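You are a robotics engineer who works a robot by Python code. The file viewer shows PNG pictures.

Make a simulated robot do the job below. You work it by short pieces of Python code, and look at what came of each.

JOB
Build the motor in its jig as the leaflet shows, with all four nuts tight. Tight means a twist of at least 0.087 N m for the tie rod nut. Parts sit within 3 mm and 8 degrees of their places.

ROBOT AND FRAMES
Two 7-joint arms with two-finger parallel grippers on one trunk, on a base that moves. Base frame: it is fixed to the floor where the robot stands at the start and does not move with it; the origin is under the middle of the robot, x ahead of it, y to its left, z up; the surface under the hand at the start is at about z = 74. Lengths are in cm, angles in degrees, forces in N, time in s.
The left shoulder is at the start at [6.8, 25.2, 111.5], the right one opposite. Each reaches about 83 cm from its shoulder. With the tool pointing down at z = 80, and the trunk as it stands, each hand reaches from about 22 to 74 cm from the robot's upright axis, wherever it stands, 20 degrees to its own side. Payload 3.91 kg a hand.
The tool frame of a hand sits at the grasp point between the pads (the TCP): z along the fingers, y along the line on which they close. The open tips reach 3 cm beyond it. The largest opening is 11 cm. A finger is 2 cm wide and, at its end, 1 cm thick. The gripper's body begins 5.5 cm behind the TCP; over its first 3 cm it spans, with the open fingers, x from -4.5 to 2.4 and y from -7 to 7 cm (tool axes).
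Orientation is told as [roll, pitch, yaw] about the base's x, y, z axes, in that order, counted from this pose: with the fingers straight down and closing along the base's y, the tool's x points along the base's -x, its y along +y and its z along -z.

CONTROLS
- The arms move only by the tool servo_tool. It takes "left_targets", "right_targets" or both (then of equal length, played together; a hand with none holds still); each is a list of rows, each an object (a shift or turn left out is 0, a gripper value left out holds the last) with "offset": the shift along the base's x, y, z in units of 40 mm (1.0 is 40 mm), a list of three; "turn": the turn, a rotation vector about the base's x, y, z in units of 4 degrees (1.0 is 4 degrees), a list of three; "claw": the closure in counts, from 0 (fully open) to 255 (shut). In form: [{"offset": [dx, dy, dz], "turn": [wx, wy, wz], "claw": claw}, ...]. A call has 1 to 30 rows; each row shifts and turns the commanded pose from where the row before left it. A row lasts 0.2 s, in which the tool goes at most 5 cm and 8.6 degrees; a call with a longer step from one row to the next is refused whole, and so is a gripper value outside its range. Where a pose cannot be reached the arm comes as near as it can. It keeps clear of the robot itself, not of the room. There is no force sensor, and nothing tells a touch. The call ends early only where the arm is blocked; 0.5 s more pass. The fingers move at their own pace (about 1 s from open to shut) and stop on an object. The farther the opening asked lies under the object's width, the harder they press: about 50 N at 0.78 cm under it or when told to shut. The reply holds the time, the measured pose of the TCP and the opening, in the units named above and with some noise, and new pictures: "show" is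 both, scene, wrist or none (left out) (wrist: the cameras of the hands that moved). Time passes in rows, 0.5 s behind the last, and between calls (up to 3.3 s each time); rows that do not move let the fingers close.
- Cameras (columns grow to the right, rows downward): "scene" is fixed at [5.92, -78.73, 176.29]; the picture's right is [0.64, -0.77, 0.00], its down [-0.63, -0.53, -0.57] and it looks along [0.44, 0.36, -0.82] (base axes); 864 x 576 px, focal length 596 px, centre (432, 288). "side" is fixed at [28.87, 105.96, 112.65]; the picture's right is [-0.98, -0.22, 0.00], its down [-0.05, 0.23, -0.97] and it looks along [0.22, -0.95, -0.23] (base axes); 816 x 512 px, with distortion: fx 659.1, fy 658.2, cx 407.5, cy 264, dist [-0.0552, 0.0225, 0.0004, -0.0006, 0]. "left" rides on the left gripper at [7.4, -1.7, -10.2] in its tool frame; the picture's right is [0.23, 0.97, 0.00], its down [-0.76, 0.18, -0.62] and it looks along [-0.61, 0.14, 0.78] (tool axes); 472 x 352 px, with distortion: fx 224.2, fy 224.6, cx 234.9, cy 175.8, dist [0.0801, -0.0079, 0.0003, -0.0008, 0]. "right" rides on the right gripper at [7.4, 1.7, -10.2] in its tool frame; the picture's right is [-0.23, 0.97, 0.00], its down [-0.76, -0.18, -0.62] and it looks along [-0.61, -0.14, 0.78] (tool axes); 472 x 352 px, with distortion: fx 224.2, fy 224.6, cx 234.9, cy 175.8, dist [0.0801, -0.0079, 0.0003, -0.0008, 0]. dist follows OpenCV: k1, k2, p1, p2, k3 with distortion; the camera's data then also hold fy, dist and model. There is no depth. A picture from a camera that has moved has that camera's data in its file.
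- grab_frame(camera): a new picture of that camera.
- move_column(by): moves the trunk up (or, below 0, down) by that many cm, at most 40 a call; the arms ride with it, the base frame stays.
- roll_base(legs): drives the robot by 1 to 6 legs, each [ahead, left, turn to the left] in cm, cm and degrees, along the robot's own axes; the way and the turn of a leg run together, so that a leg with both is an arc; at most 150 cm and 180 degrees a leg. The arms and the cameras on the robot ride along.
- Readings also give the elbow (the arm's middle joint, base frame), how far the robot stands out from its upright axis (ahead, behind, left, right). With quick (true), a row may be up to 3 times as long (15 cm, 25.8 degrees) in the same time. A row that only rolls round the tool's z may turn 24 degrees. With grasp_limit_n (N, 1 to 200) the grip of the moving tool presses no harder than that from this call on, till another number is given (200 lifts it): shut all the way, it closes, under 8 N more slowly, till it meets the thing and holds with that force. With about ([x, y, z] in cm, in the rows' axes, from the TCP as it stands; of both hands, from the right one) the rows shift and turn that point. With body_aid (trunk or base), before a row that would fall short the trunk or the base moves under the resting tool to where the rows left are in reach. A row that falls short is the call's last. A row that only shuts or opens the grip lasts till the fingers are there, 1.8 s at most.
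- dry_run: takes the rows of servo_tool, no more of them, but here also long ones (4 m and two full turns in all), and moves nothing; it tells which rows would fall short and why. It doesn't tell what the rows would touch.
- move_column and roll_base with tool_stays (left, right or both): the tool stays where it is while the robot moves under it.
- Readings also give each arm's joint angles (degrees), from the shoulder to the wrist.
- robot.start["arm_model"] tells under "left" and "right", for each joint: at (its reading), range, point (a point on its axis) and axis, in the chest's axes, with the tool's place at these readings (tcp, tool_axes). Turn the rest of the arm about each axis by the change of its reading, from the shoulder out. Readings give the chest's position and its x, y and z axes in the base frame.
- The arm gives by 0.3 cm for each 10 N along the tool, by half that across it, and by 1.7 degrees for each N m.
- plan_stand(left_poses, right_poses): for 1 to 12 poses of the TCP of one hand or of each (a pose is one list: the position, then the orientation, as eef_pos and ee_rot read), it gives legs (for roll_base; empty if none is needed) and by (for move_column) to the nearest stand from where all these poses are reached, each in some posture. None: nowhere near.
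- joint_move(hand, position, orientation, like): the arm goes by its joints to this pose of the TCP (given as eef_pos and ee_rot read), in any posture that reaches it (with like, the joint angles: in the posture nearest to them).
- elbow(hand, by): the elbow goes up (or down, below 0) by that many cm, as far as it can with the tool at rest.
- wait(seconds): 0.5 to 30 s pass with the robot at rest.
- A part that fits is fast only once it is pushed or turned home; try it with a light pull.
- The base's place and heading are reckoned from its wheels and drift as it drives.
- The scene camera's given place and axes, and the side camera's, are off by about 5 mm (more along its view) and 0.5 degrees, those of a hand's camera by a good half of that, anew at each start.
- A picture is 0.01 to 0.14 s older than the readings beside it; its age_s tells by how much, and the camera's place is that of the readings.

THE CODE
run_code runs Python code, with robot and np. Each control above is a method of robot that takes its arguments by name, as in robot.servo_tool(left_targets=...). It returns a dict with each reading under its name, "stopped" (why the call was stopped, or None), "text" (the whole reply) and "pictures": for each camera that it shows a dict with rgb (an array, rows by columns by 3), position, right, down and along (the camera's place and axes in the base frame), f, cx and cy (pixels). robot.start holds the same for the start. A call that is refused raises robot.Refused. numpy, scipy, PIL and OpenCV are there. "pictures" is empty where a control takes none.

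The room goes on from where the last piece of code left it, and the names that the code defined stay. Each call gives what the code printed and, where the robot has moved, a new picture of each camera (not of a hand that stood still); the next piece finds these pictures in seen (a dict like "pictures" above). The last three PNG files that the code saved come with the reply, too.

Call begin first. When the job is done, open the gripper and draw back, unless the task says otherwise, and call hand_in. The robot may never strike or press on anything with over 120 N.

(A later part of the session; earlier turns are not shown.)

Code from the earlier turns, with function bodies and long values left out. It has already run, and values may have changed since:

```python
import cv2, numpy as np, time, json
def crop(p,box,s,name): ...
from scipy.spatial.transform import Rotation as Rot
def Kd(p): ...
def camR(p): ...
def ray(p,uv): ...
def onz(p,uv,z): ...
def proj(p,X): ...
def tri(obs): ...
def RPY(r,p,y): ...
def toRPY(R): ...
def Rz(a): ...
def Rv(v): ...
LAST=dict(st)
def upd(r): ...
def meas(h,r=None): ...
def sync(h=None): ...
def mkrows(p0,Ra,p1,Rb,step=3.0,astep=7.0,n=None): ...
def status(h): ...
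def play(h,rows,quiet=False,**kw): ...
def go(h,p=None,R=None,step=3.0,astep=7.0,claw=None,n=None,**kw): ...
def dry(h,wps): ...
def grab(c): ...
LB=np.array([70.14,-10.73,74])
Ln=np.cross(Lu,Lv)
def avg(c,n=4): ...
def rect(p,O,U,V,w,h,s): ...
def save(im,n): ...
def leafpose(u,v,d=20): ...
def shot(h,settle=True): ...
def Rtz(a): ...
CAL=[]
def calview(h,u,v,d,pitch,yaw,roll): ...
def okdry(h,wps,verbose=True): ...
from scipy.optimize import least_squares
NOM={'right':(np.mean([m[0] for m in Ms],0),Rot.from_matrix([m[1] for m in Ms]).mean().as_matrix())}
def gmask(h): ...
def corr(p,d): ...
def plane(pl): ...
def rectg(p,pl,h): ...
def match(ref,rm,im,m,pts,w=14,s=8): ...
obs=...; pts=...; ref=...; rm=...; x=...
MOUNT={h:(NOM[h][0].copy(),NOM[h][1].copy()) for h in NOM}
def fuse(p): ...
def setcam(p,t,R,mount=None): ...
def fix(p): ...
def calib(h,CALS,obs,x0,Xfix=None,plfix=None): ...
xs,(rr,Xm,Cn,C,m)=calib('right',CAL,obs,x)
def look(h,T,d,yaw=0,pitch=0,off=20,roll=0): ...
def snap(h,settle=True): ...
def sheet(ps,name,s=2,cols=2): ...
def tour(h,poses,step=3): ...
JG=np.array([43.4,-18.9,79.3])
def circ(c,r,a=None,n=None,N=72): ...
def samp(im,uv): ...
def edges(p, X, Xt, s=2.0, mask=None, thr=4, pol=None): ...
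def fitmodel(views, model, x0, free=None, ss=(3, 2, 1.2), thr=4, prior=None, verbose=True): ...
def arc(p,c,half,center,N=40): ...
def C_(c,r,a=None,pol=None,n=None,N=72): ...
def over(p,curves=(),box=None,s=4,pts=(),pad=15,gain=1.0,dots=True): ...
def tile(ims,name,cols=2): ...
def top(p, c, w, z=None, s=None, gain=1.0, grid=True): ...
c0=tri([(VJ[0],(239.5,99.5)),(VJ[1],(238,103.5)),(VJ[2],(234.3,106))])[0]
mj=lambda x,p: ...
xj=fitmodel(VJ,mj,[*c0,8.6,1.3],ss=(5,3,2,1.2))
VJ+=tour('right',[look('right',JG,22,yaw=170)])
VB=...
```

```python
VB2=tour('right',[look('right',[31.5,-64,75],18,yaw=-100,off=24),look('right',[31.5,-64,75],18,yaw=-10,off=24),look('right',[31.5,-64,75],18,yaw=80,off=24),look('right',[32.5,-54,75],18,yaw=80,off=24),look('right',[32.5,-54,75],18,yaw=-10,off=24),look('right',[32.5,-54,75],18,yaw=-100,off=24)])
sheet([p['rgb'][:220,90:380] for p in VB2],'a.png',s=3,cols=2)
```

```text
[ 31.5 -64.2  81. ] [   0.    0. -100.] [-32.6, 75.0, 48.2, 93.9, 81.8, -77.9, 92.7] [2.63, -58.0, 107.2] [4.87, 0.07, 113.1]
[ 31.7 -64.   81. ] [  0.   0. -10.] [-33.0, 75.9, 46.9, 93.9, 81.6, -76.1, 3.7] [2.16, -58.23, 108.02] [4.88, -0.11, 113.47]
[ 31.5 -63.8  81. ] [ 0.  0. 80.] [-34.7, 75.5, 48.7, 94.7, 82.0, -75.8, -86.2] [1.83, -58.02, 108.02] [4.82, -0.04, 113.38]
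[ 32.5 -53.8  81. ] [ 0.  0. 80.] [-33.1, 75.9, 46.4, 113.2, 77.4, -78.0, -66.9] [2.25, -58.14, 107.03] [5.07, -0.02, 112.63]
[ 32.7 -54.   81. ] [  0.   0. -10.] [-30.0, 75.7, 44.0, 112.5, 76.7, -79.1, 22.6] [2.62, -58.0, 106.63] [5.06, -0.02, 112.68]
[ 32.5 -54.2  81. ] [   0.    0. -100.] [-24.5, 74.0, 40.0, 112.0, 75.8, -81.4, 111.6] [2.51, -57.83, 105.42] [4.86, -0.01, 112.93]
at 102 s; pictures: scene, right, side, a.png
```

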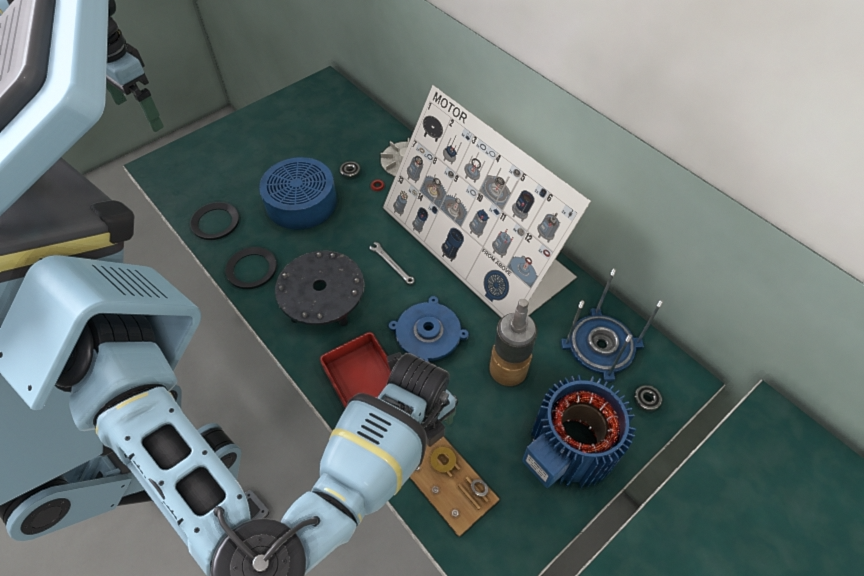

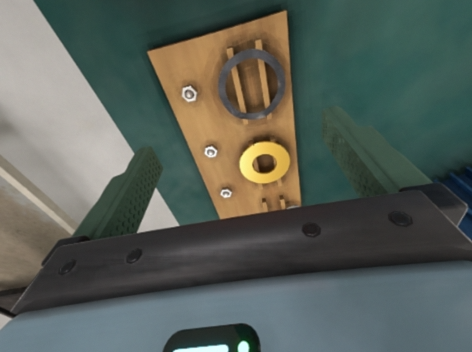

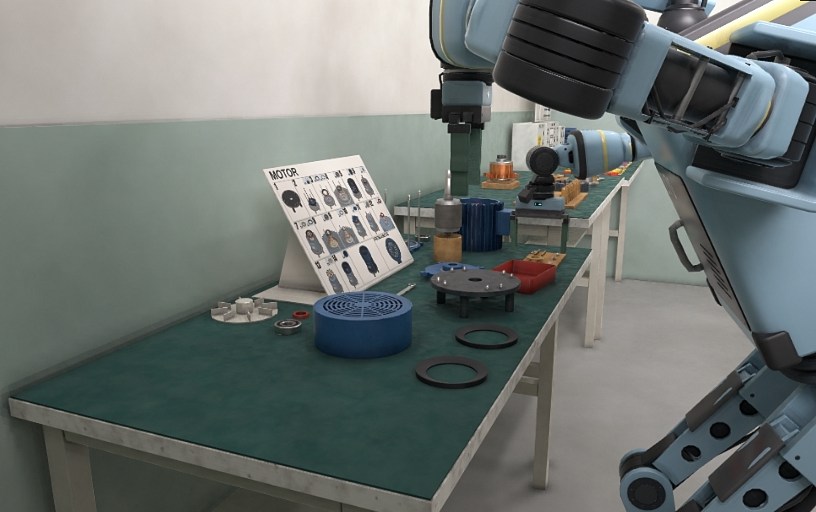

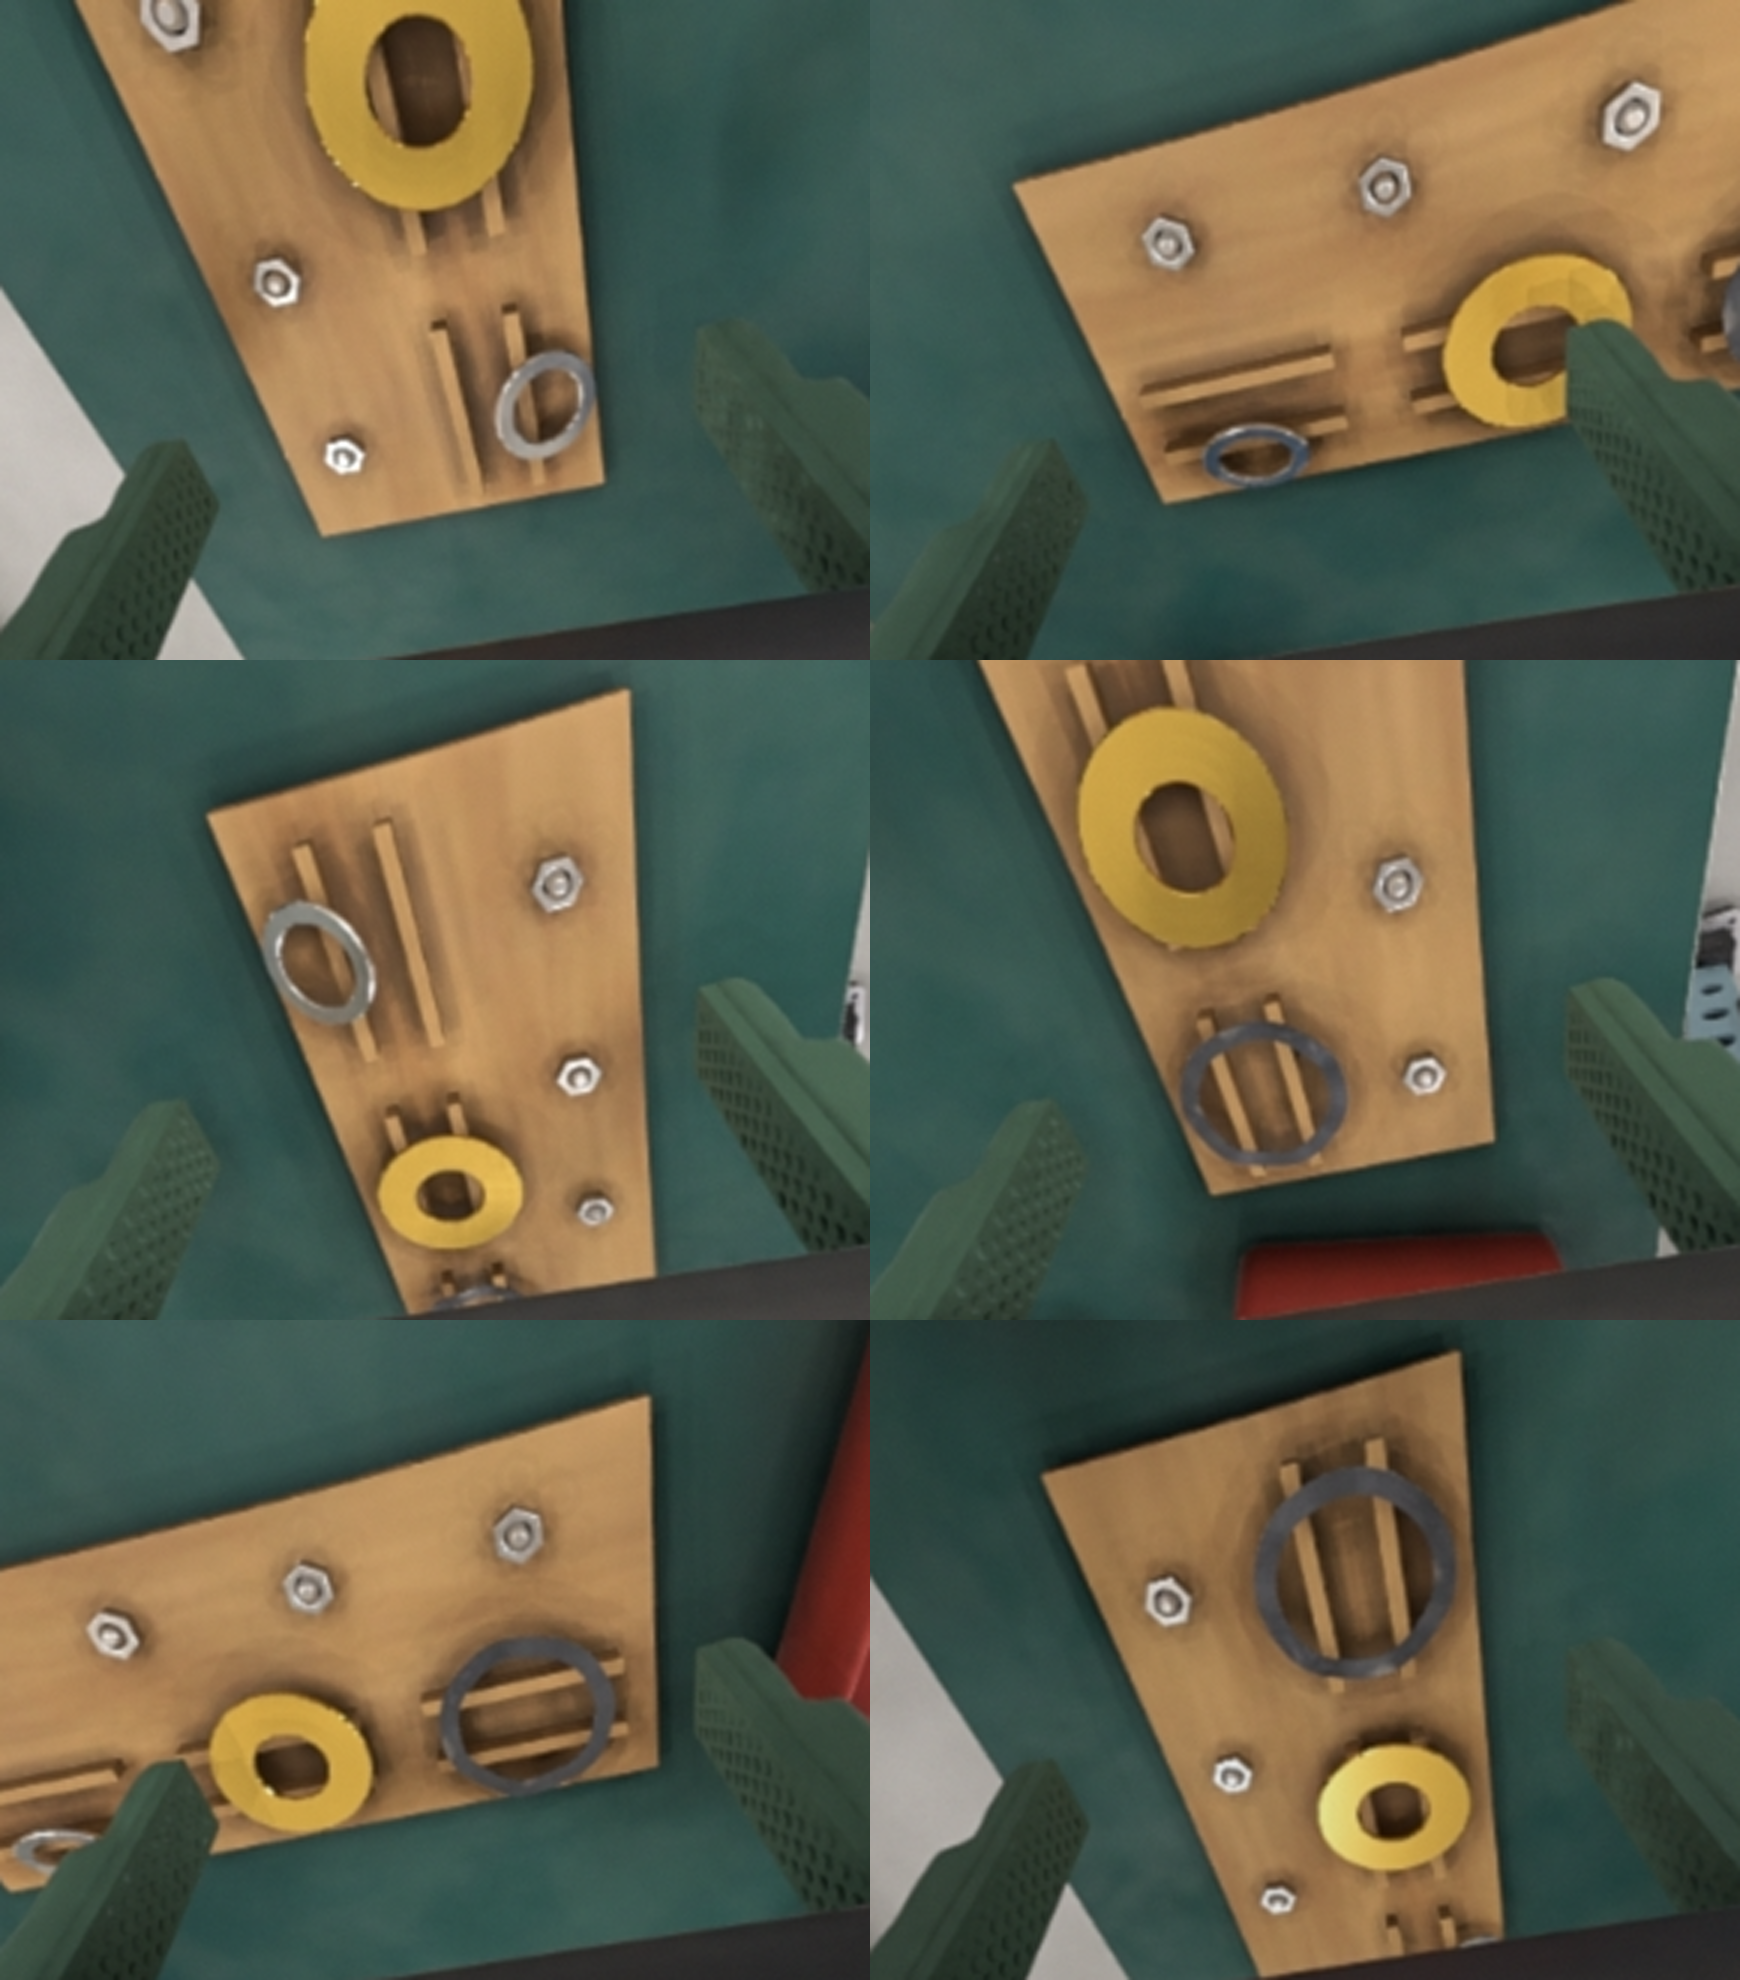

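```python
def camR(p): return np.array([p['right'],p['down'],p['along']],float).T
def ortho(R):
    u,s,vt=np.linalg.svd(R); return u@vt
def fuse(p):
    h=p['hand'];c=p.get('raw',p)
    Rc=ortho(camR(c))@NOM[h][1].T
    R=Rot.from_matrix([Rc,p['tR']]).mean(weights=[1.3,1]).as_matrix()
    t=0.5*(p['tp']+np.array(c['position'])-R@NOM[h][0])
    return t,R
def proj(p,X):
    X=np.asarray(X,float).reshape(-1,3); Xc=(X-p['position'])@camR(p)
    z=np.maximum(Xc[:,2],1e-3);a=Xc[:,0]/z;b=Xc[:,1]/z
    if 'dist' in p:
        k1,k2,p1,p2,k3=p['dist'];r2=np.minimum(a*a+b*b,4);k=1+r2*(k1+r2*(k2+r2*k3))
        a,b=a*k+2*p1*a*b+p2*(r2+2*a*a),b*k+p1*(r2+2*b*b)+2*p2*a*b
    uv=np.c_[p['f']*a+p['cx'],p.get('fy',p['f'])*b+p['cy']]
    return uv[0] if len(uv)==1 else uv
def bundle(views,model,x0,free=None,ss=(3,2,1.2),thr=4,prior=None,mount=None,sig=0.35,verbose=True,vs=.04):
    # per-view pose noise is free too; returns x, corrected views
    x=np.array(x0,float);free=list(range(len(x))) if free is None else list(free);nf=len(free);n=len(views)
    F=[fuse(p) if 'hand' in p else None for p in views]
    y=np.r_[x[free],np.zeros(6*n+6)]
    def cams(y):
        out=[];dm=y[-6:]
        for i,p in enumerate(views):
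            if F[i] is None: out.append(p);continue
            m=MOUNT[p['hand']]
            if mount is not None: m=(m[0]+dm[:3],Rv(dm[3:])@m[1])
            d=y[nf+6*i:nf+6*i+6]
            out.append(setcam(p,F[i][0]+d[:3],Rv(d[3:])@F[i][1],m))
        return out
    for s in ss:
        x[free]=y[:nf]
        E=[[edges(p,X,Xo,s,thr=thr,pol=pol) for X,Xo,pol in model(x,p)] for p in cams(y)]
        def res(y,raw=False):
            z=x.copy();z[free]=y[:nf];o=[]
            for p,Ep in zip(cams(y),E):
                for (X,Xo,pol),(i,e,nn) in zip(model(z,p),Ep):
                    if len(i): o.append(((proj(p,X[i]).reshape(-1,2)-e)*nn).sum(1))
            e=np.concatenate(o)
            if raw: return e
            e=np.sign(e)*np.sqrt(np.log1p((e/.25)**2))*.25/sig
            return np.r_[e,y[nf:-6]/vs,(y[-6:]/1e-2 if mount is None else np.linalg.solve(mount,y[-6:])),(prior(z) if prior else [])]
        sol=least_squares(res,y,x_scale='jac',max_nfev=25);y=sol.x
    x[free]=y[:nf];cov=np.linalg.pinv(sol.jac.T@sol.jac)
    if verbose:
        print('fit',np.round(x,3).tolist(),'\n sd',np.round(np.sqrt(np.diag(cov))[:nf],3).tolist(),'n',[sum(len(e[0]) for e in Ep) for Ep in E],'mad px',round(float(np.median(abs(res(y,True))))*1.48,3),'view corr',np.round(y[nf:-6].reshape(n,6).std(0),3).tolist())
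        if mount is not None: print('mount d',np.round(y[-6:],3).tolist(),np.round(np.sqrt(np.diag(cov))[-6:],3).tolist())
    bundle.dm=y[-6:]
    return x,cams(y)
for p in VJ+VB+VB2: p['mask']=gmask('right')
tile([top(p,[31.5,-58.5,75.5],24) for p in [VB[2],VB2[4]]],'a.png')
def tiltR(a,b): return Rv([a,b,0])
my=lambda x,p:[C_(x[:3],x[3],n=tiltR(*x[5:7]),N=48),C_(x[:3],x[4],n=tiltR(*x[5:7]),N=24)]
c,e=tri([(VB2[3],(90+1183/3-290,837/3-220)),(VB2[4],(90+291/3,1766/3-440)),(VB2[5],(90+1394/3-290,1810/3-440))]);print(c,e)
xy=fitmodel(VB[2:]+VB2[2:],my,[*c,2.1,.9,0,0],ss=(4,2,1.2))
tile([over(p,my(xy,p),s=500) for p in VB[2:]+VB2[2:]],'b.png',3)
```

```text
[ 33.19 -59.16  75.35] [array([-0.5,  0.3]), array([-0.9,  0.6]), array([-0.8, -0.8])]
fit [33.193, -59.074, 75.643, 2.189, 1.044, 0.384, 0.189] n [[48, 23], [48, 23], [48, 24], [23, 12], [24, 10], [48, 24]] mad px 0.327
at 102 s; pictures: a.png, b.png
```

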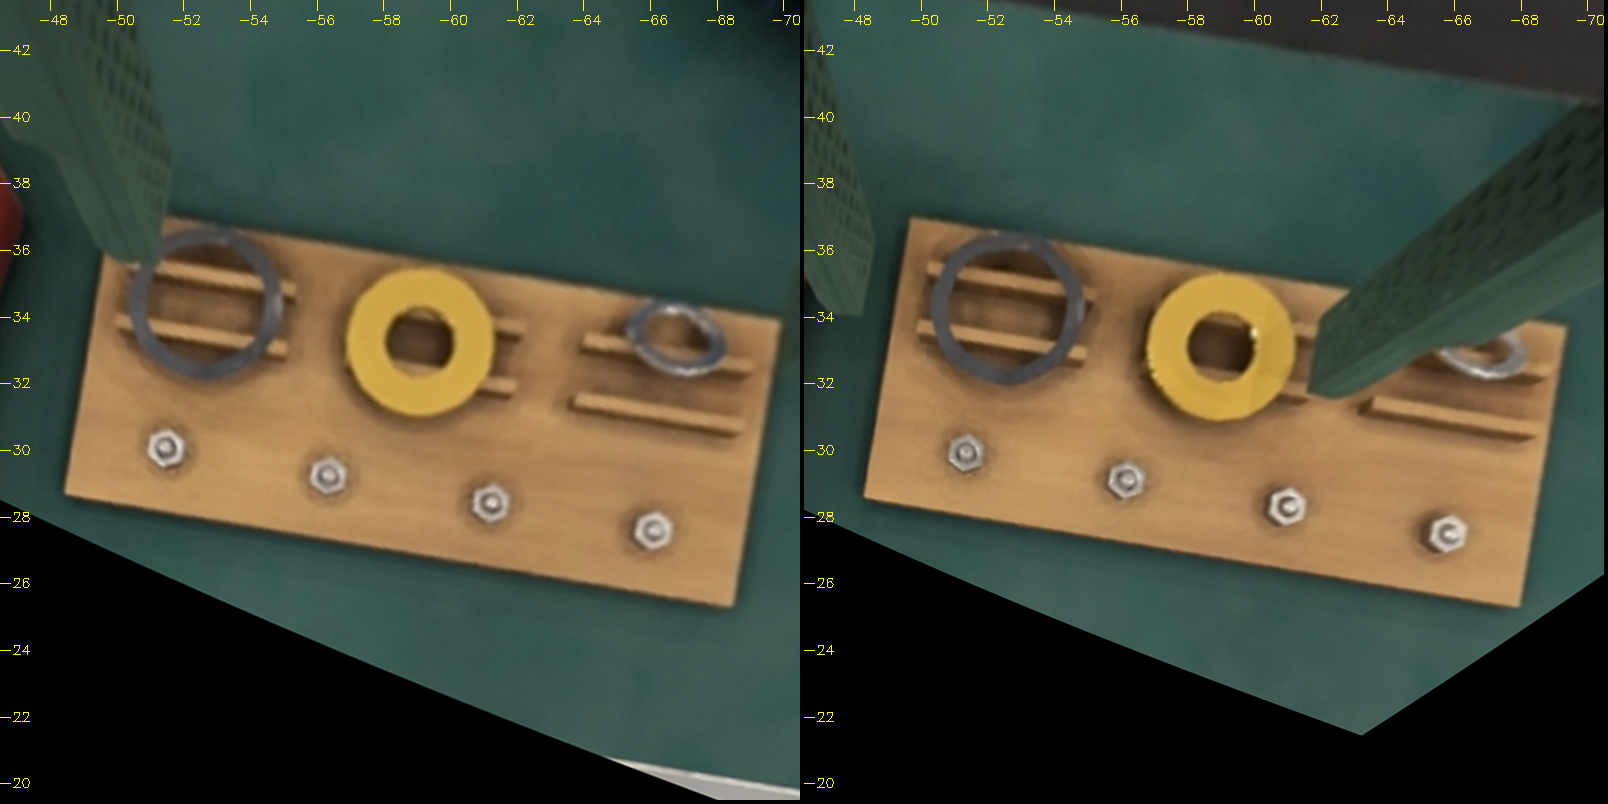

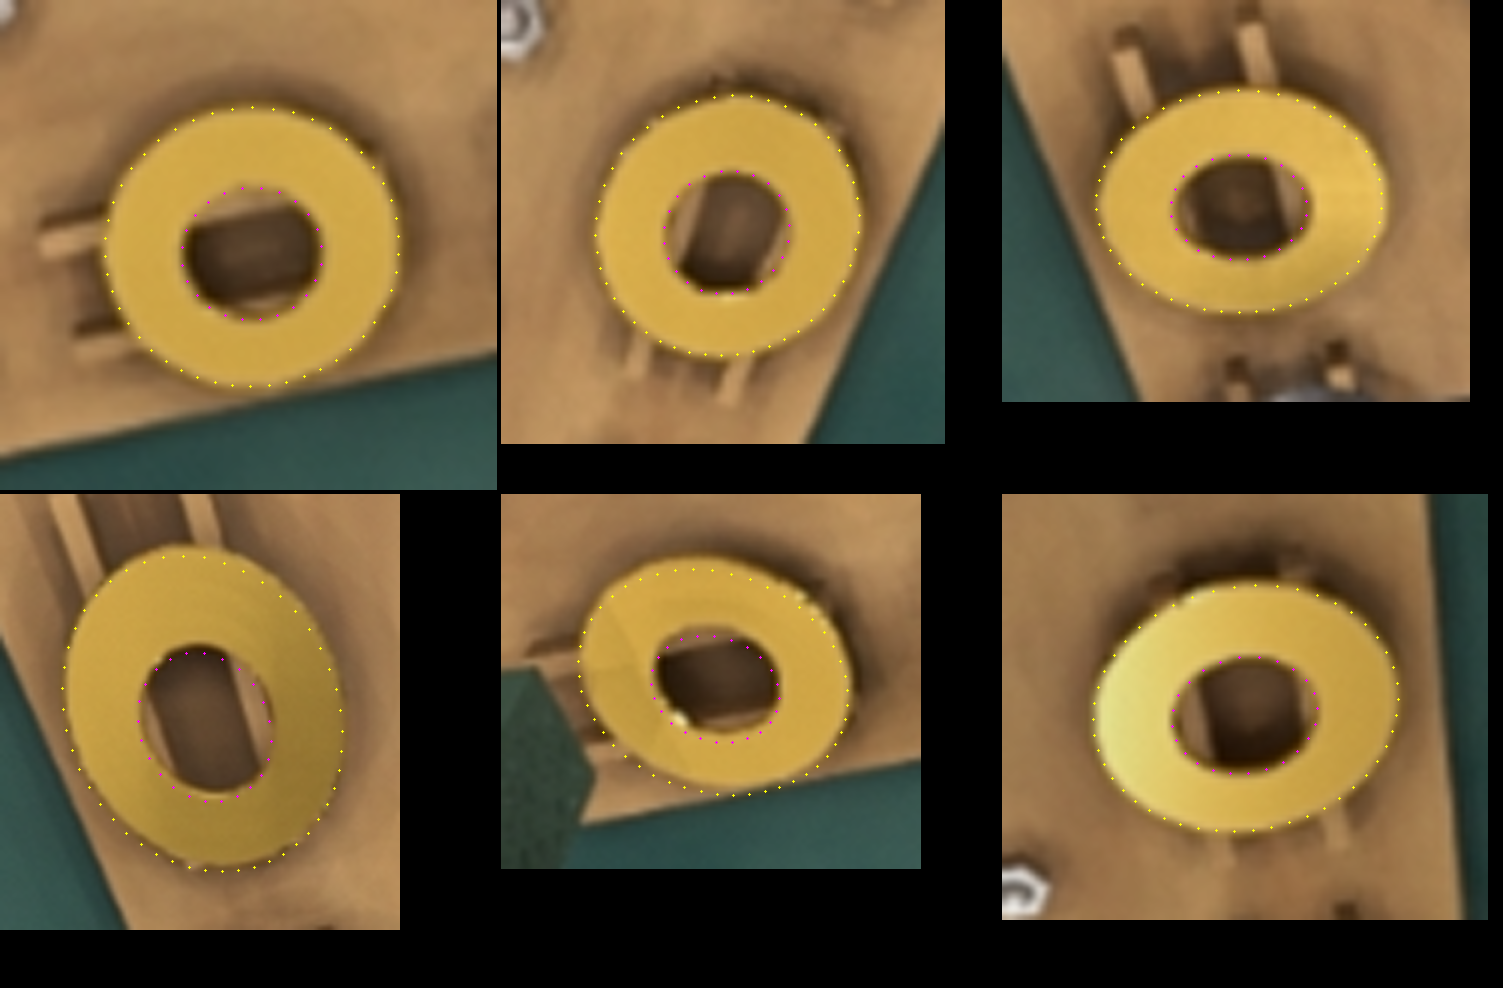

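```python
def L_(a,b,out,N=20,pol=None,t0=.05,t1=.95):
    t=np.linspace(t0,t1,N)[:,None];X=np.array(a,float)*(1-t)+np.array(b,float)*t
    return (X,X+.05*np.array(out,float),pol)
def rectedges(c,a,w,l,N=20):
    R=Rz(a);e1,e2=R[:,0],R[:,1];c=np.array(c,float)
    return [L_(c+s*w/2*e1-l/2*e2,c+s*w/2*e1+l/2*e2,s*e1,N) for s in(-1,1)]+[L_(c+s*l/2*e2-w/2*e1,c+s*l/2*e2+w/2*e1,s*e2,N//2) for s in(-1,1)]
def mb(x,p):
    return [C_(x[:3],x[3],N=36),C_(x[:3],x[4],N=18),C_(x[5:8],x[8],N=36),C_(x[5:8],x[9],N=36)]+rectedges(x[10:13],x[13],x[14],x[15],30)
VV=VB[2:]+VB2
cs=[tri([(VB2[1],(90+(a-870)/3,b/3)),(VB2[0],(90+c/3,d/3)),(VB2[2],(90+e/3,f/3-220))])[0] for a,b,c,d,e,f in[(1014,184,322,536,629,689),(1166,504,605,484,207,815)]]
cs+=[tri([(VB2[4],(90+a/3,b/3-440)),(VB2[5],(90+(c-870)/3,d/3-440)),(VB2[3],(90+(e-870)/3,f/3-220))])[0] for a,b,c,d,e,f in[(650,1395,1042,1474,1495,1140),(660,1766,1460,1351,1213,1195)]]
cs=np.array(cs);print(cs)
x0=[*xy[:5],34.4,-52.6,75.6,2.27,1.85,*cs.mean(0),-9.7,np.linalg.norm(cs[0]-cs[1]),np.linalg.norm(cs[0]-cs[2])]
xb,CV=bundle(VV,mb,x0,ss=(4,2.5,1.5),mount=np.diag([.1,.1,.1,.05,.05,.08]),vs=.06)
for p,q in zip(VV,CV):
    t,R=fuse(p);print(np.round(q['T']-t,3).tolist(),np.round(Rot.from_matrix(q['R']@R.T).as_rotvec(degrees=True),3).tolist(),'tcp-cam',np.round(2*(p['tp']-t),2))
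tile([over(p,mb(xb,p),box=(90,0,380,220),s=3) for p in CV[2:]],'b.png',2)
```

```text
[[ 25.4  -68.92  74.82]
 [ 34.28 -70.4   74.84]
 [ 28.79 -48.16  74.63]
 [ 37.68 -49.63  74.7 ]]
fit [33.177, -59.127, 75.562, 2.196, 1.046, 34.385, -52.692, 75.504, 2.309, 1.79, 31.534, -59.34, 74.681, -9.545, 9.044, 21.093] 
 sd [0.025, 0.024, 0.124, 0.009, 0.005, 0.028, 0.035, 0.124, 0.01, 0.008, 0.024, 0.024, 0.126, 0.081, 0.036, 0.084] n [193, 181, 93, 167, 115, 175, 197, 184] mad px 0.178 view corr [0.039, 0.04, 0.05, 0.017, 0.009, 0.013]
mount d [0.005, -0.062, 0.001, -0.021, 0.016, -0.027] [0.038, 0.028, 0.1, 0.037, 0.037, 0.076]
[-0.027, 0.004, -0.002] [-0.013, -0.001, 0.018] tcp-cam [-0.11 -0.17 -0.01]
[-0.008, 0.006, 0.013] [-0.005, 0.003, 0.014] tcp-cam [-0.17  0.05 -0.  ]
[-0.062, -0.001, -0.023] [-0.024, -0.004, 0.011] tcp-cam [-0.08 -0.   -0.07]
[-0.028, 0.074, -0.014] [0.013, -0.004, -0.006] tcp-cam [0.03 0.06 0.06]
[0.001, -0.055, -0.095] [-0.021, 0.014, 0.006] tcp-cam [ 0.06 -0.13 -0.09]
[0.016, 0.034, 0.003] [-0.025, 0.009, 0.005] tcp-cam [-0.03 -0.16 -0.1 ]
[0.07, -0.053, 0.097] [0.008, -0.019, -0.025] tcp-cam [-0.14  0.11 -0.06]
[0.037, -0.008, 0.021] [0.021, -0.006, -0.004] tcp-cam [-0.11  0.11 -0.15]
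at 102 s; pictures: b.png
```

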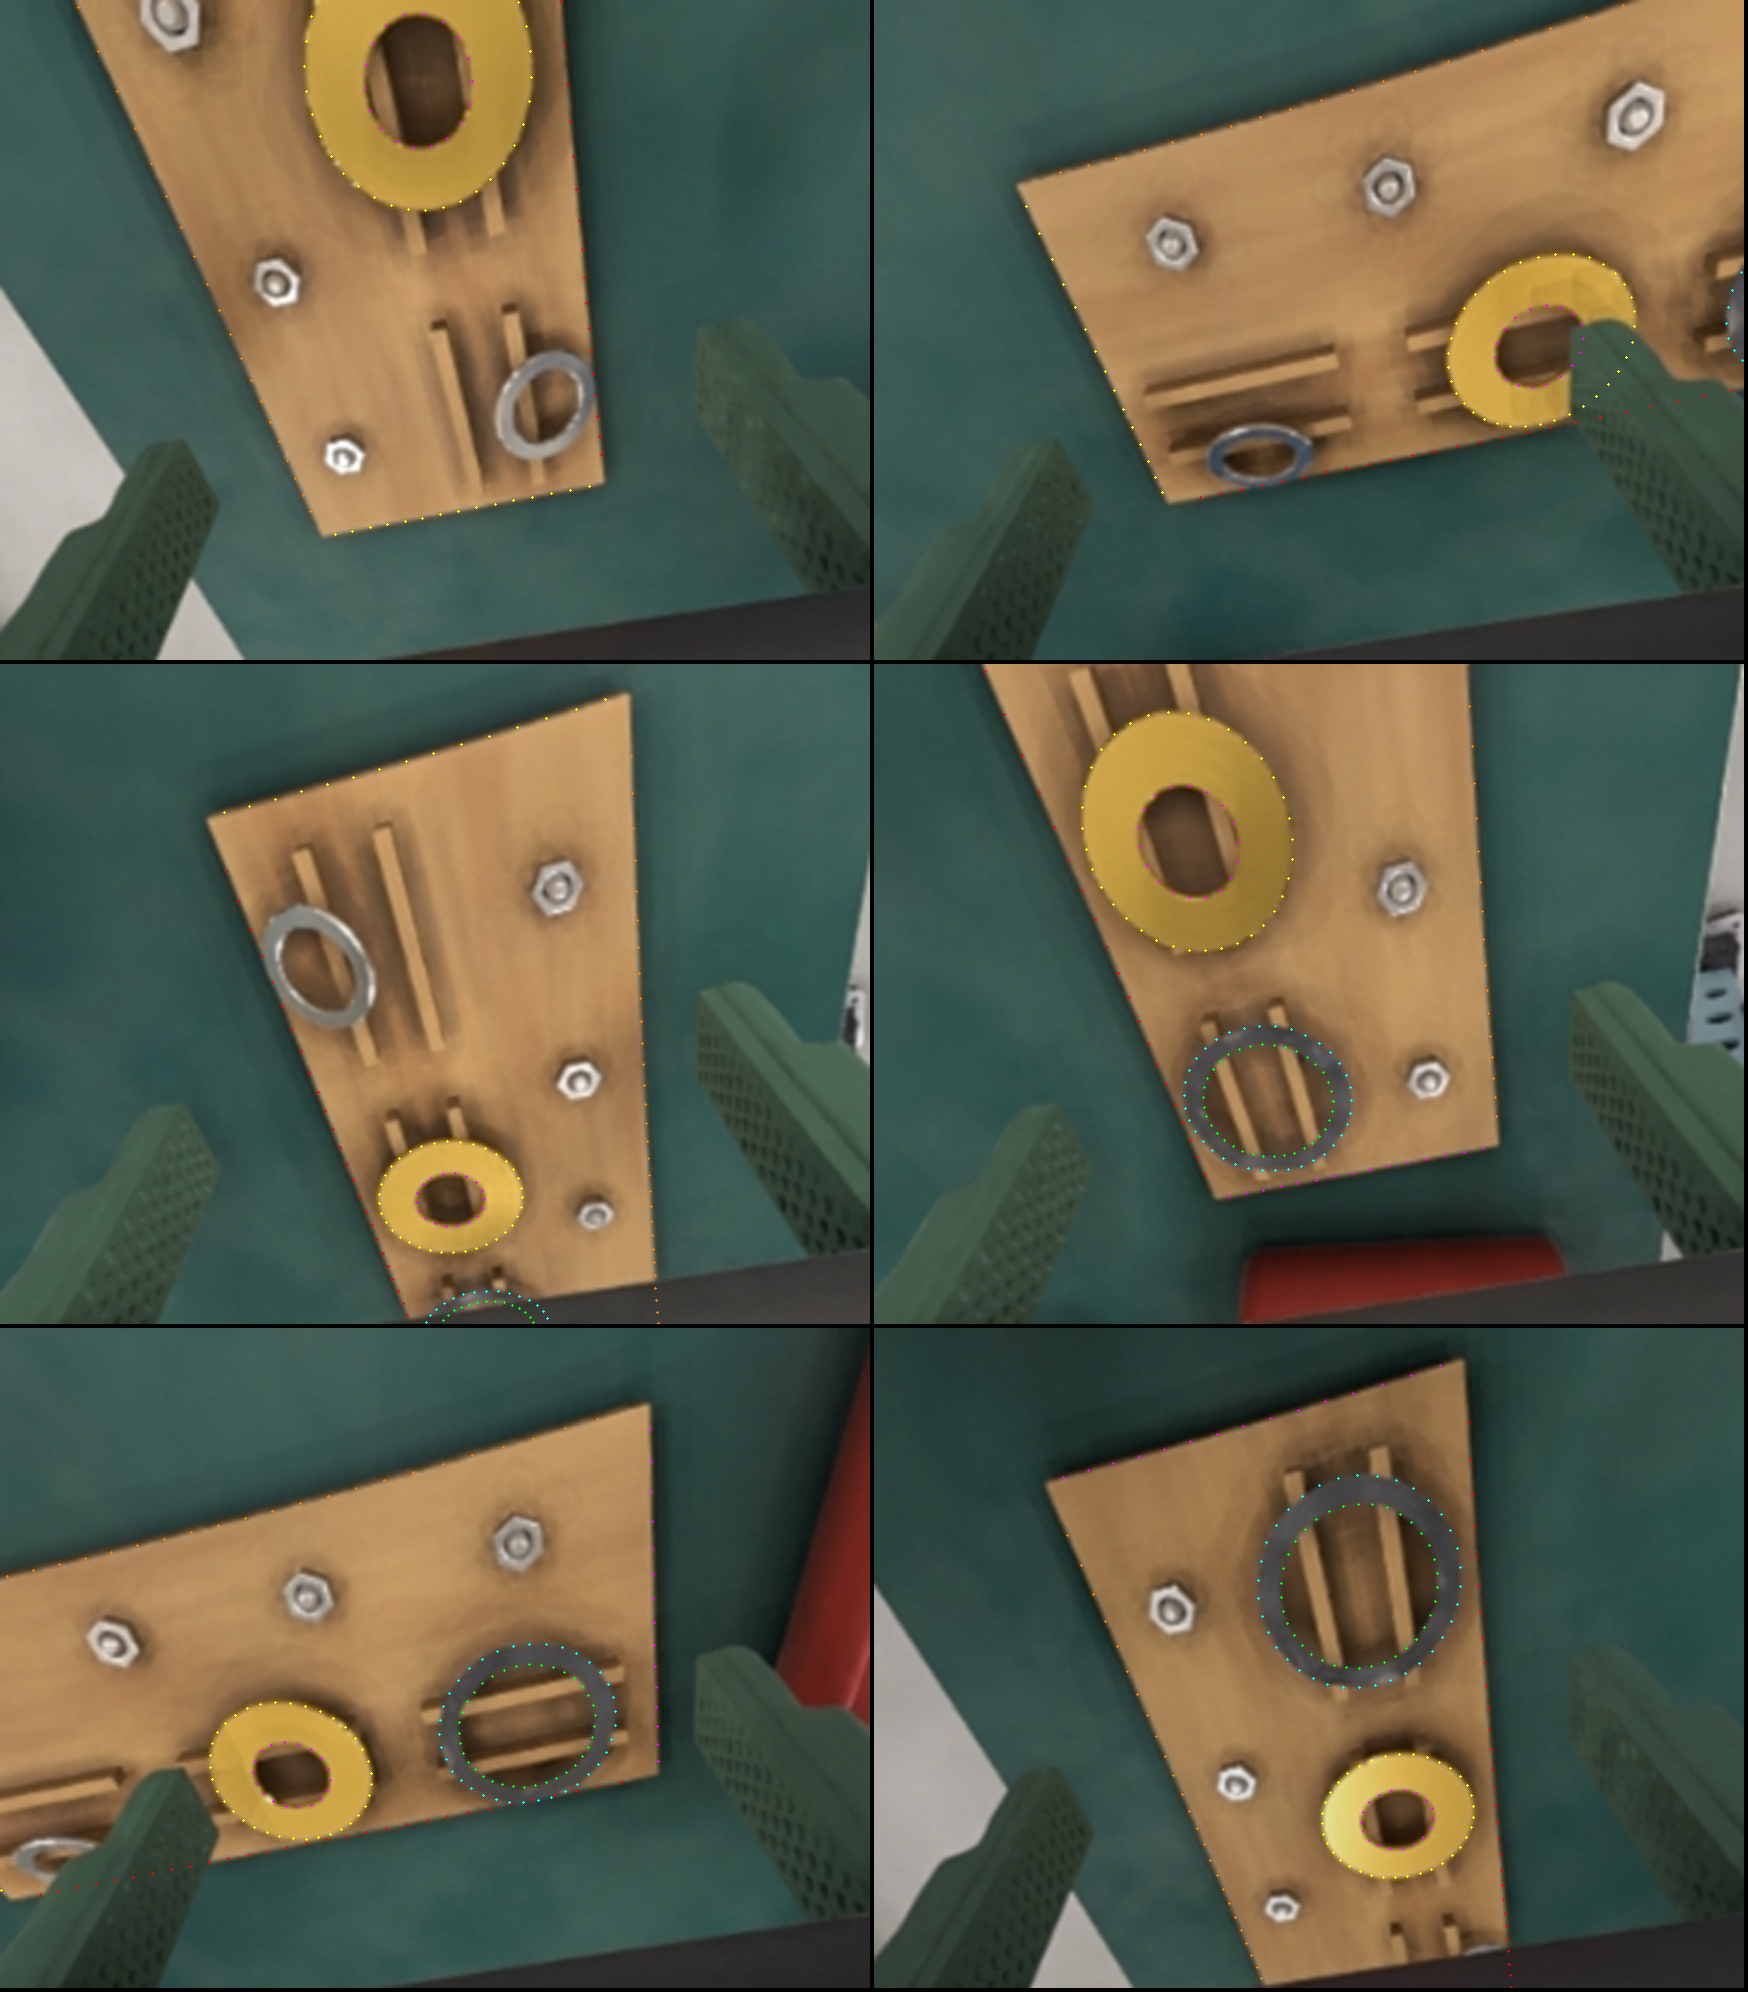

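```python
MOUNT['right']=(MOUNT['right'][0]+bundle.dm[:3]*.85,Rv(bundle.dm[3:]*.7)@MOUNT['right'][1])
go('right',[30,-50,100],[0,0,-10],quiet=True)
def calviewL(u,v,d,pitch,yaw,roll): return calview('left',u,v,d,pitch,yaw,roll)
lv=[(10,15,32,-40,-35,0),(8,15,24,-40,-35,0),(10,16,30,-25,-35,0),(8,15,28,-55,-40,0),(10,15,30,-45,-50,0),(8,15,30,-45,-20,0),(8,15,30,-50,-35,-40),(8,15,28,-55,-35,-80),(8,15,30,-50,-35,40),(8,15,28,-55,-35,80),(8,15,24,-55,-35,120),(8,15,28,-55,-35,170),(8,15,26,-50,-35,60)]
for w in lv:
    q,R=calviewL(*w);print(w,q,(q-LB)@Ln)
CALL=tour('left',[calviewL(*w) for w in lv],step=2.5)
sheet(CALL,'a.png',1,4)
```

```text
(10, 15, 32, -40, -35, 0) [ 61.64 -13.83  99.1 ] 19.016488386228968
(8, 15, 24, -40, -35, 0) [ 68.21 -15.25  95.34] 11.317319390990962
(10, 16, 30, -25, -35, 0) [ 66.41 -16.67 102.35] 16.053549598368743
(8, 15, 28, -55, -40, 0) [ 64.01 -11.23  93.64] 14.714129363421026
(10, 15, 30, -45, -50, 0) [ 64.88 -11.01  96.87] 15.551682695439897
(8, 15, 30, -45, -20, 0) [ 61.26 -15.85  96.87] 17.97298848599688
(8, 15, 30, -50, -35, -40) [ 61.81 -14.14  96.84] 17.730676709053345
(8, 15, 28, -55, -35, -80) [ 63.79 -15.24  96.62] 15.758065634613889
(8, 15, 30, -50, -35, 40) [63.76 -9.48 95.56] 16.105578567323356
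(8, 15, 28, -55, -35, 80) [66.26 -9.55 94.85] 13.594760023241601
(8, 15, 24, -55, -35, 120) [ 68.95 -12.81  94.2 ] 10.483790741635858
(8, 15, 28, -55, -35, 170) [ 67.65 -12.03  98.51] 13.80025358567179
(8, 15, 26, -50, -35, 60) [ 67.11 -11.7   94.58] 12.4164035625864
[ 61.6 -13.8  99.1] [  0. -40. -35.] [119.1, -0.9, -88.1, 72.4, 63.0, -61.4, 44.9] [39.82, 21.59, 112.58] [4.93, 0.0, 112.88]
[ 68.2 -15.3  95.3] [  0. -40. -35.] [114.9, -11.2, -87.5, 45.5, 68.0, -53.0, 27.4] [38.77, 15.78, 110.29] [4.93, 0.0, 112.88]
left hand would fall short: row 1 (row 1: the arm would meet the robot's body; short by 4.9 cm and 11.0 degrees; no clear posture reaches the last pose from here; it does with the base 10.0 cm ahead and 0.0 to the left; it does with the tool turned by [-17.0, -25.0, 0.0] degrees about the base axes; with body_aid the robot looks for a place from which the rows are in reach)
[ 64.  -11.2  93.6] [  0. -55. -40.] [111.1, 8.2, -92.3, 79.9, 43.6, -42.5, 51.5] [39.86, 26.87, 107.49] [5.0, 0.08, 112.55]
[ 64.9 -11.   96.9] [ -0. -45. -50.] [117.8, 5.9, -91.6, 70.3, 75.6, -44.9, 20.9] [40.46, 25.67, 111.22] [5.0, 0.08, 112.55]
[ 61.3 -15.9  96.9] [  0. -45. -20.] [121.5, -7.0, -96.5, 71.9, 52.6, -64.0, 70.8] [39.26, 18.34, 112.84] [5.01, 0.08, 112.52]
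[ 61.8 -14.1  96.8] [-37.45 -35.93  17.55] [112.9, 2.0, -87.9, 79.1, 46.1, -55.9, 93.8] [39.91, 23.29, 108.92] [4.94, 0.0, 112.76]
[ 63.8 -15.2  96.6] [-54.59  -8.18  49.22] [104.4, -0.4, -77.7, 75.1, 35.8, -56.0, 127.2] [39.2, 22.02, 104.09] [4.99, 0.01, 112.55]
[63.8 -9.5 95.6] [ 37.45 -35.93 -87.55] [128.9, 5.7, -112.4, 81.6, 56.1, -37.4, 27.0] [40.04, 25.88, 116.89] [4.9, -0.03, 113.0]
[66.3 -9.5 94.8] [  54.59   -8.18 -119.22] [132.8, 1.3, -123.7, 77.0, 47.8, -26.8, 2.2] [39.59, 23.64, 118.5] [4.91, -0.03, 112.95]
[ 69.  -12.8  94.2] [  51.04   24.18 -143.32] [131.4, -6.7, -126.3, 63.0, 62.1, -21.9, -48.8] [39.28, 18.71, 117.36] [4.99, 0.05, 112.44]
[ 67.7 -12.   98.5] [ 13.93  53.78 162.09] [136.5, -4.4, -126.0, 69.2, 63.9, -23.5, -97.8] [38.43, 20.19, 121.03] [4.89, 0.05, 113.16]
[ 67.1 -11.7  94.6] [  45.9   -22.52 -104.64] [115.8, 1.5, -97.7, 66.9, 55.7, -42.0, -11.5] [39.81, 23.26, 110.99] [4.88, 0.03, 113.46]
at 135 s; pictures: scene, right, left, side, a.png
```

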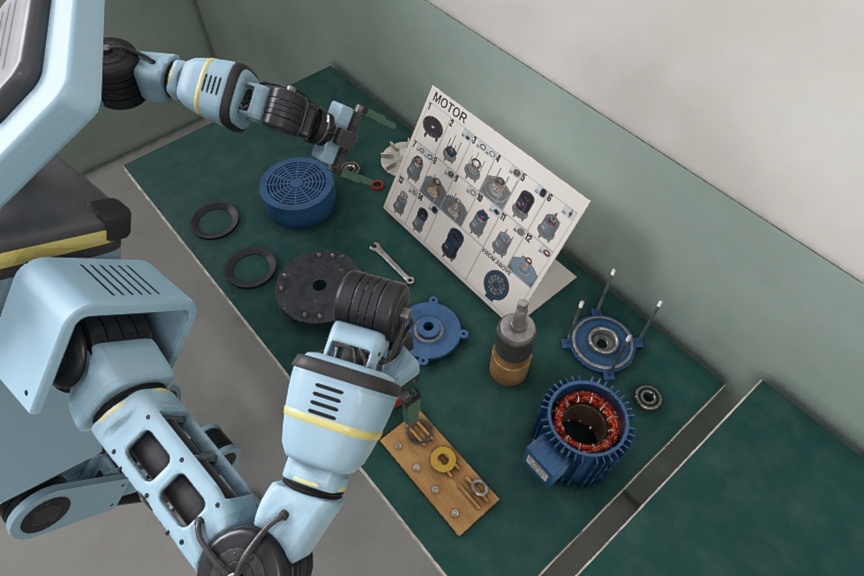

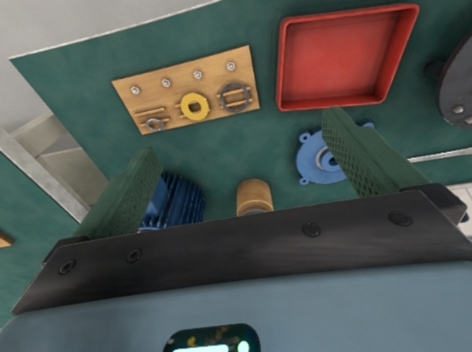

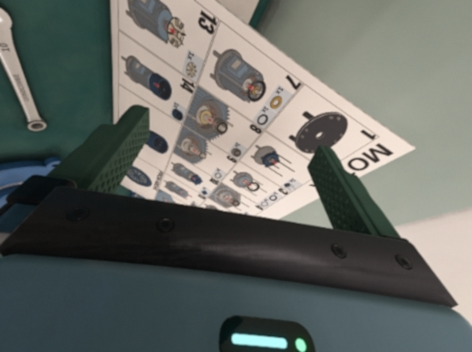

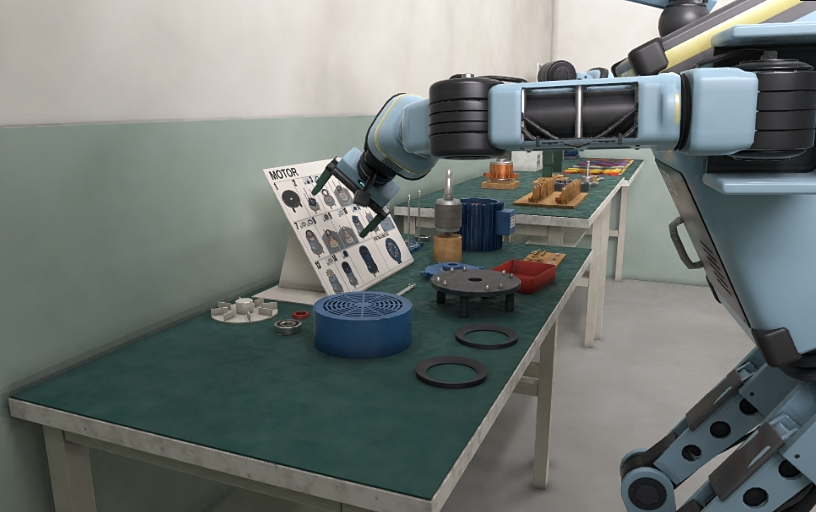

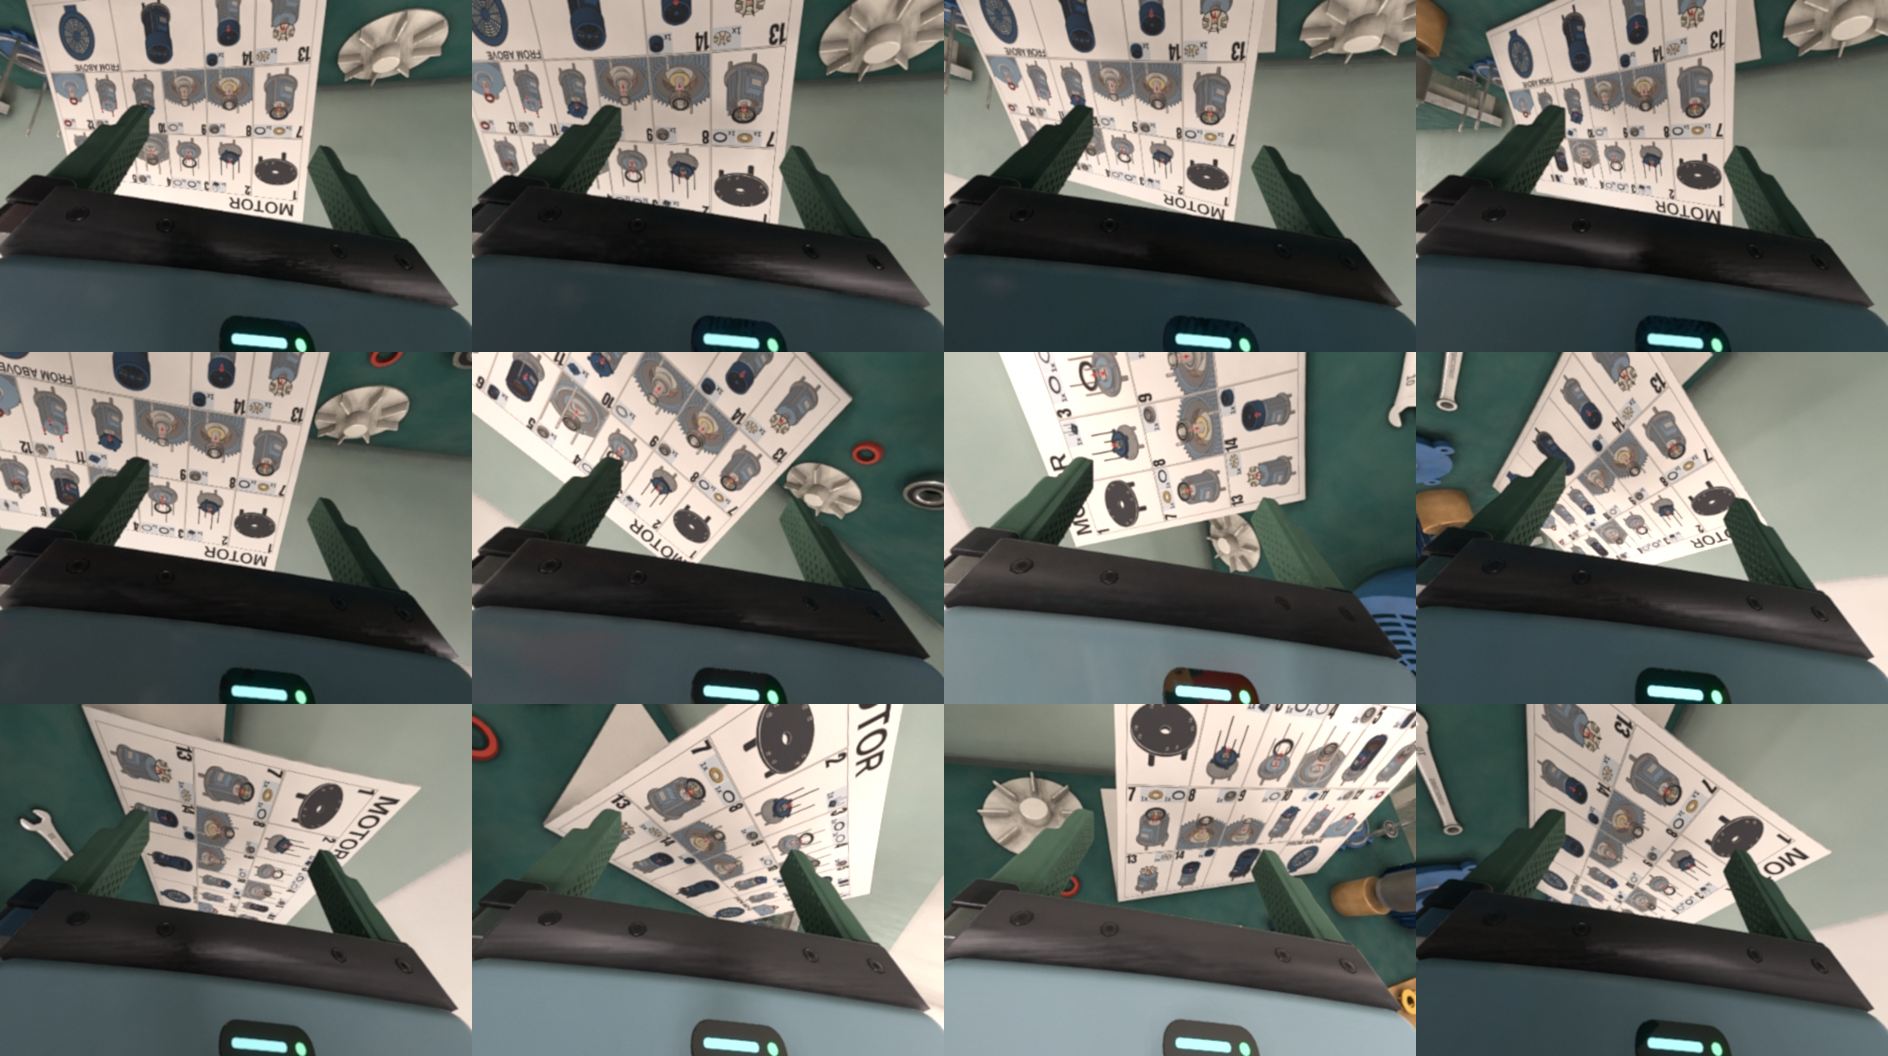

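```python
VL=tour('left',[look('left',[76,-1,75],26,yaw=-10,pitch=-18),look('left',[74,-1,75],22,yaw=-35,pitch=-20),look('left',[59.5,4.8,80.5],27,yaw=-10),look('left',[59.5,4.8,80.5],27,yaw=-90),look('left',[41,7.5,74.5],30,yaw=-80),look('left',[41,7.5,74.5],28,yaw=-10),look('left',[41,7.5,74.5],28,yaw=60)])
sheet(VL,'a.png',1.3,3)
VJL=tour('left',[look('left',JG,26,yaw=-10),look('left',JG,26,yaw=-90),look('left',JG,24,yaw=-160)])
```

```text
[70.2 -0.3 88. ] [ -0. -18. -10.] [111.2, -6.5, -83.4, 34.1, 70.3, -72.6, 32.0] [39.59, 18.6, 107.65] [5.07, 0.08, 112.45]
[70.9  1.1 84.8] [  0. -20. -35.] [107.1, -3.1, -81.7, 32.9, 76.3, -65.3, 1.0] [39.46, 20.34, 105.58] [5.09, -0.1, 112.73]
[57.6  4.7 95.6] [  0.   0. -10.] [116.2, 12.8, -80.4, 72.8, 85.0, -98.2, 49.5] [40.06, 29.68, 110.32] [5.03, 0.07, 112.4]
[59.1  6.7 95.6] [  0.   0. -90.] [116.6, 14.2, -81.7, 71.1, 85.8, -97.0, -33.7] [40.07, 30.71, 111.05] [5.06, -0.16, 112.66]
[39.9 10.2 92.4] [  0.   0. -80.] [111.0, 32.9, -82.1, 122.1, 86.6, -96.5, 8.6] [36.31, 40.6, 108.25] [5.0, -0.07, 112.47]
[38.8  7.4 90.6] [  0.   0. -10.] [106.7, 27.5, -81.9, 121.0, 82.3, -97.7, 82.1] [37.01, 38.08, 105.64] [5.12, 0.0, 112.65]
[40.3  5.4 90.6] [ 0.  0. 60.] [104.6, 23.7, -79.4, 115.9, 80.8, -99.8, 150.3] [37.66, 36.08, 104.79] [5.12, 0.0, 112.65]
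left hand would fall short: row 4 (row 4: the arm would meet the robot's body; short by 1.4 cm and 4.0 degrees; no clear posture reaches the last pose from here; it does with the base -7.1 cm ahead and -7.1 to the left; it does with the tool turned by [-15.0, 3.0, 0.0] degrees about the base axes; with body_aid the robot looks for a place from which the rows are in reach)
[ 43.1 -17.4  93.5] [  0.   0. -90.] [115.0, -16.0, -84.4, 70.1, 84.7, -95.1, -4.5] [37.79, 13.35, 109.85] [5.06, 0.04, 112.44]
left hand would fall short: row 1, 2, 3, 4 (row 1: the arm would meet the robot's body; short by 0.4 cm and 11.0 degrees; no clear posture reaches the last pose from here; it does with the base -7.1 cm ahead and -7.1 to the left; it does with the tool turned by [-6.0, -14.0, 0.0] degrees about the base axes; with body_aid the robot looks for a place from which the rows are in reach)
at 159 s; pictures: scene, left, side, a.png
```

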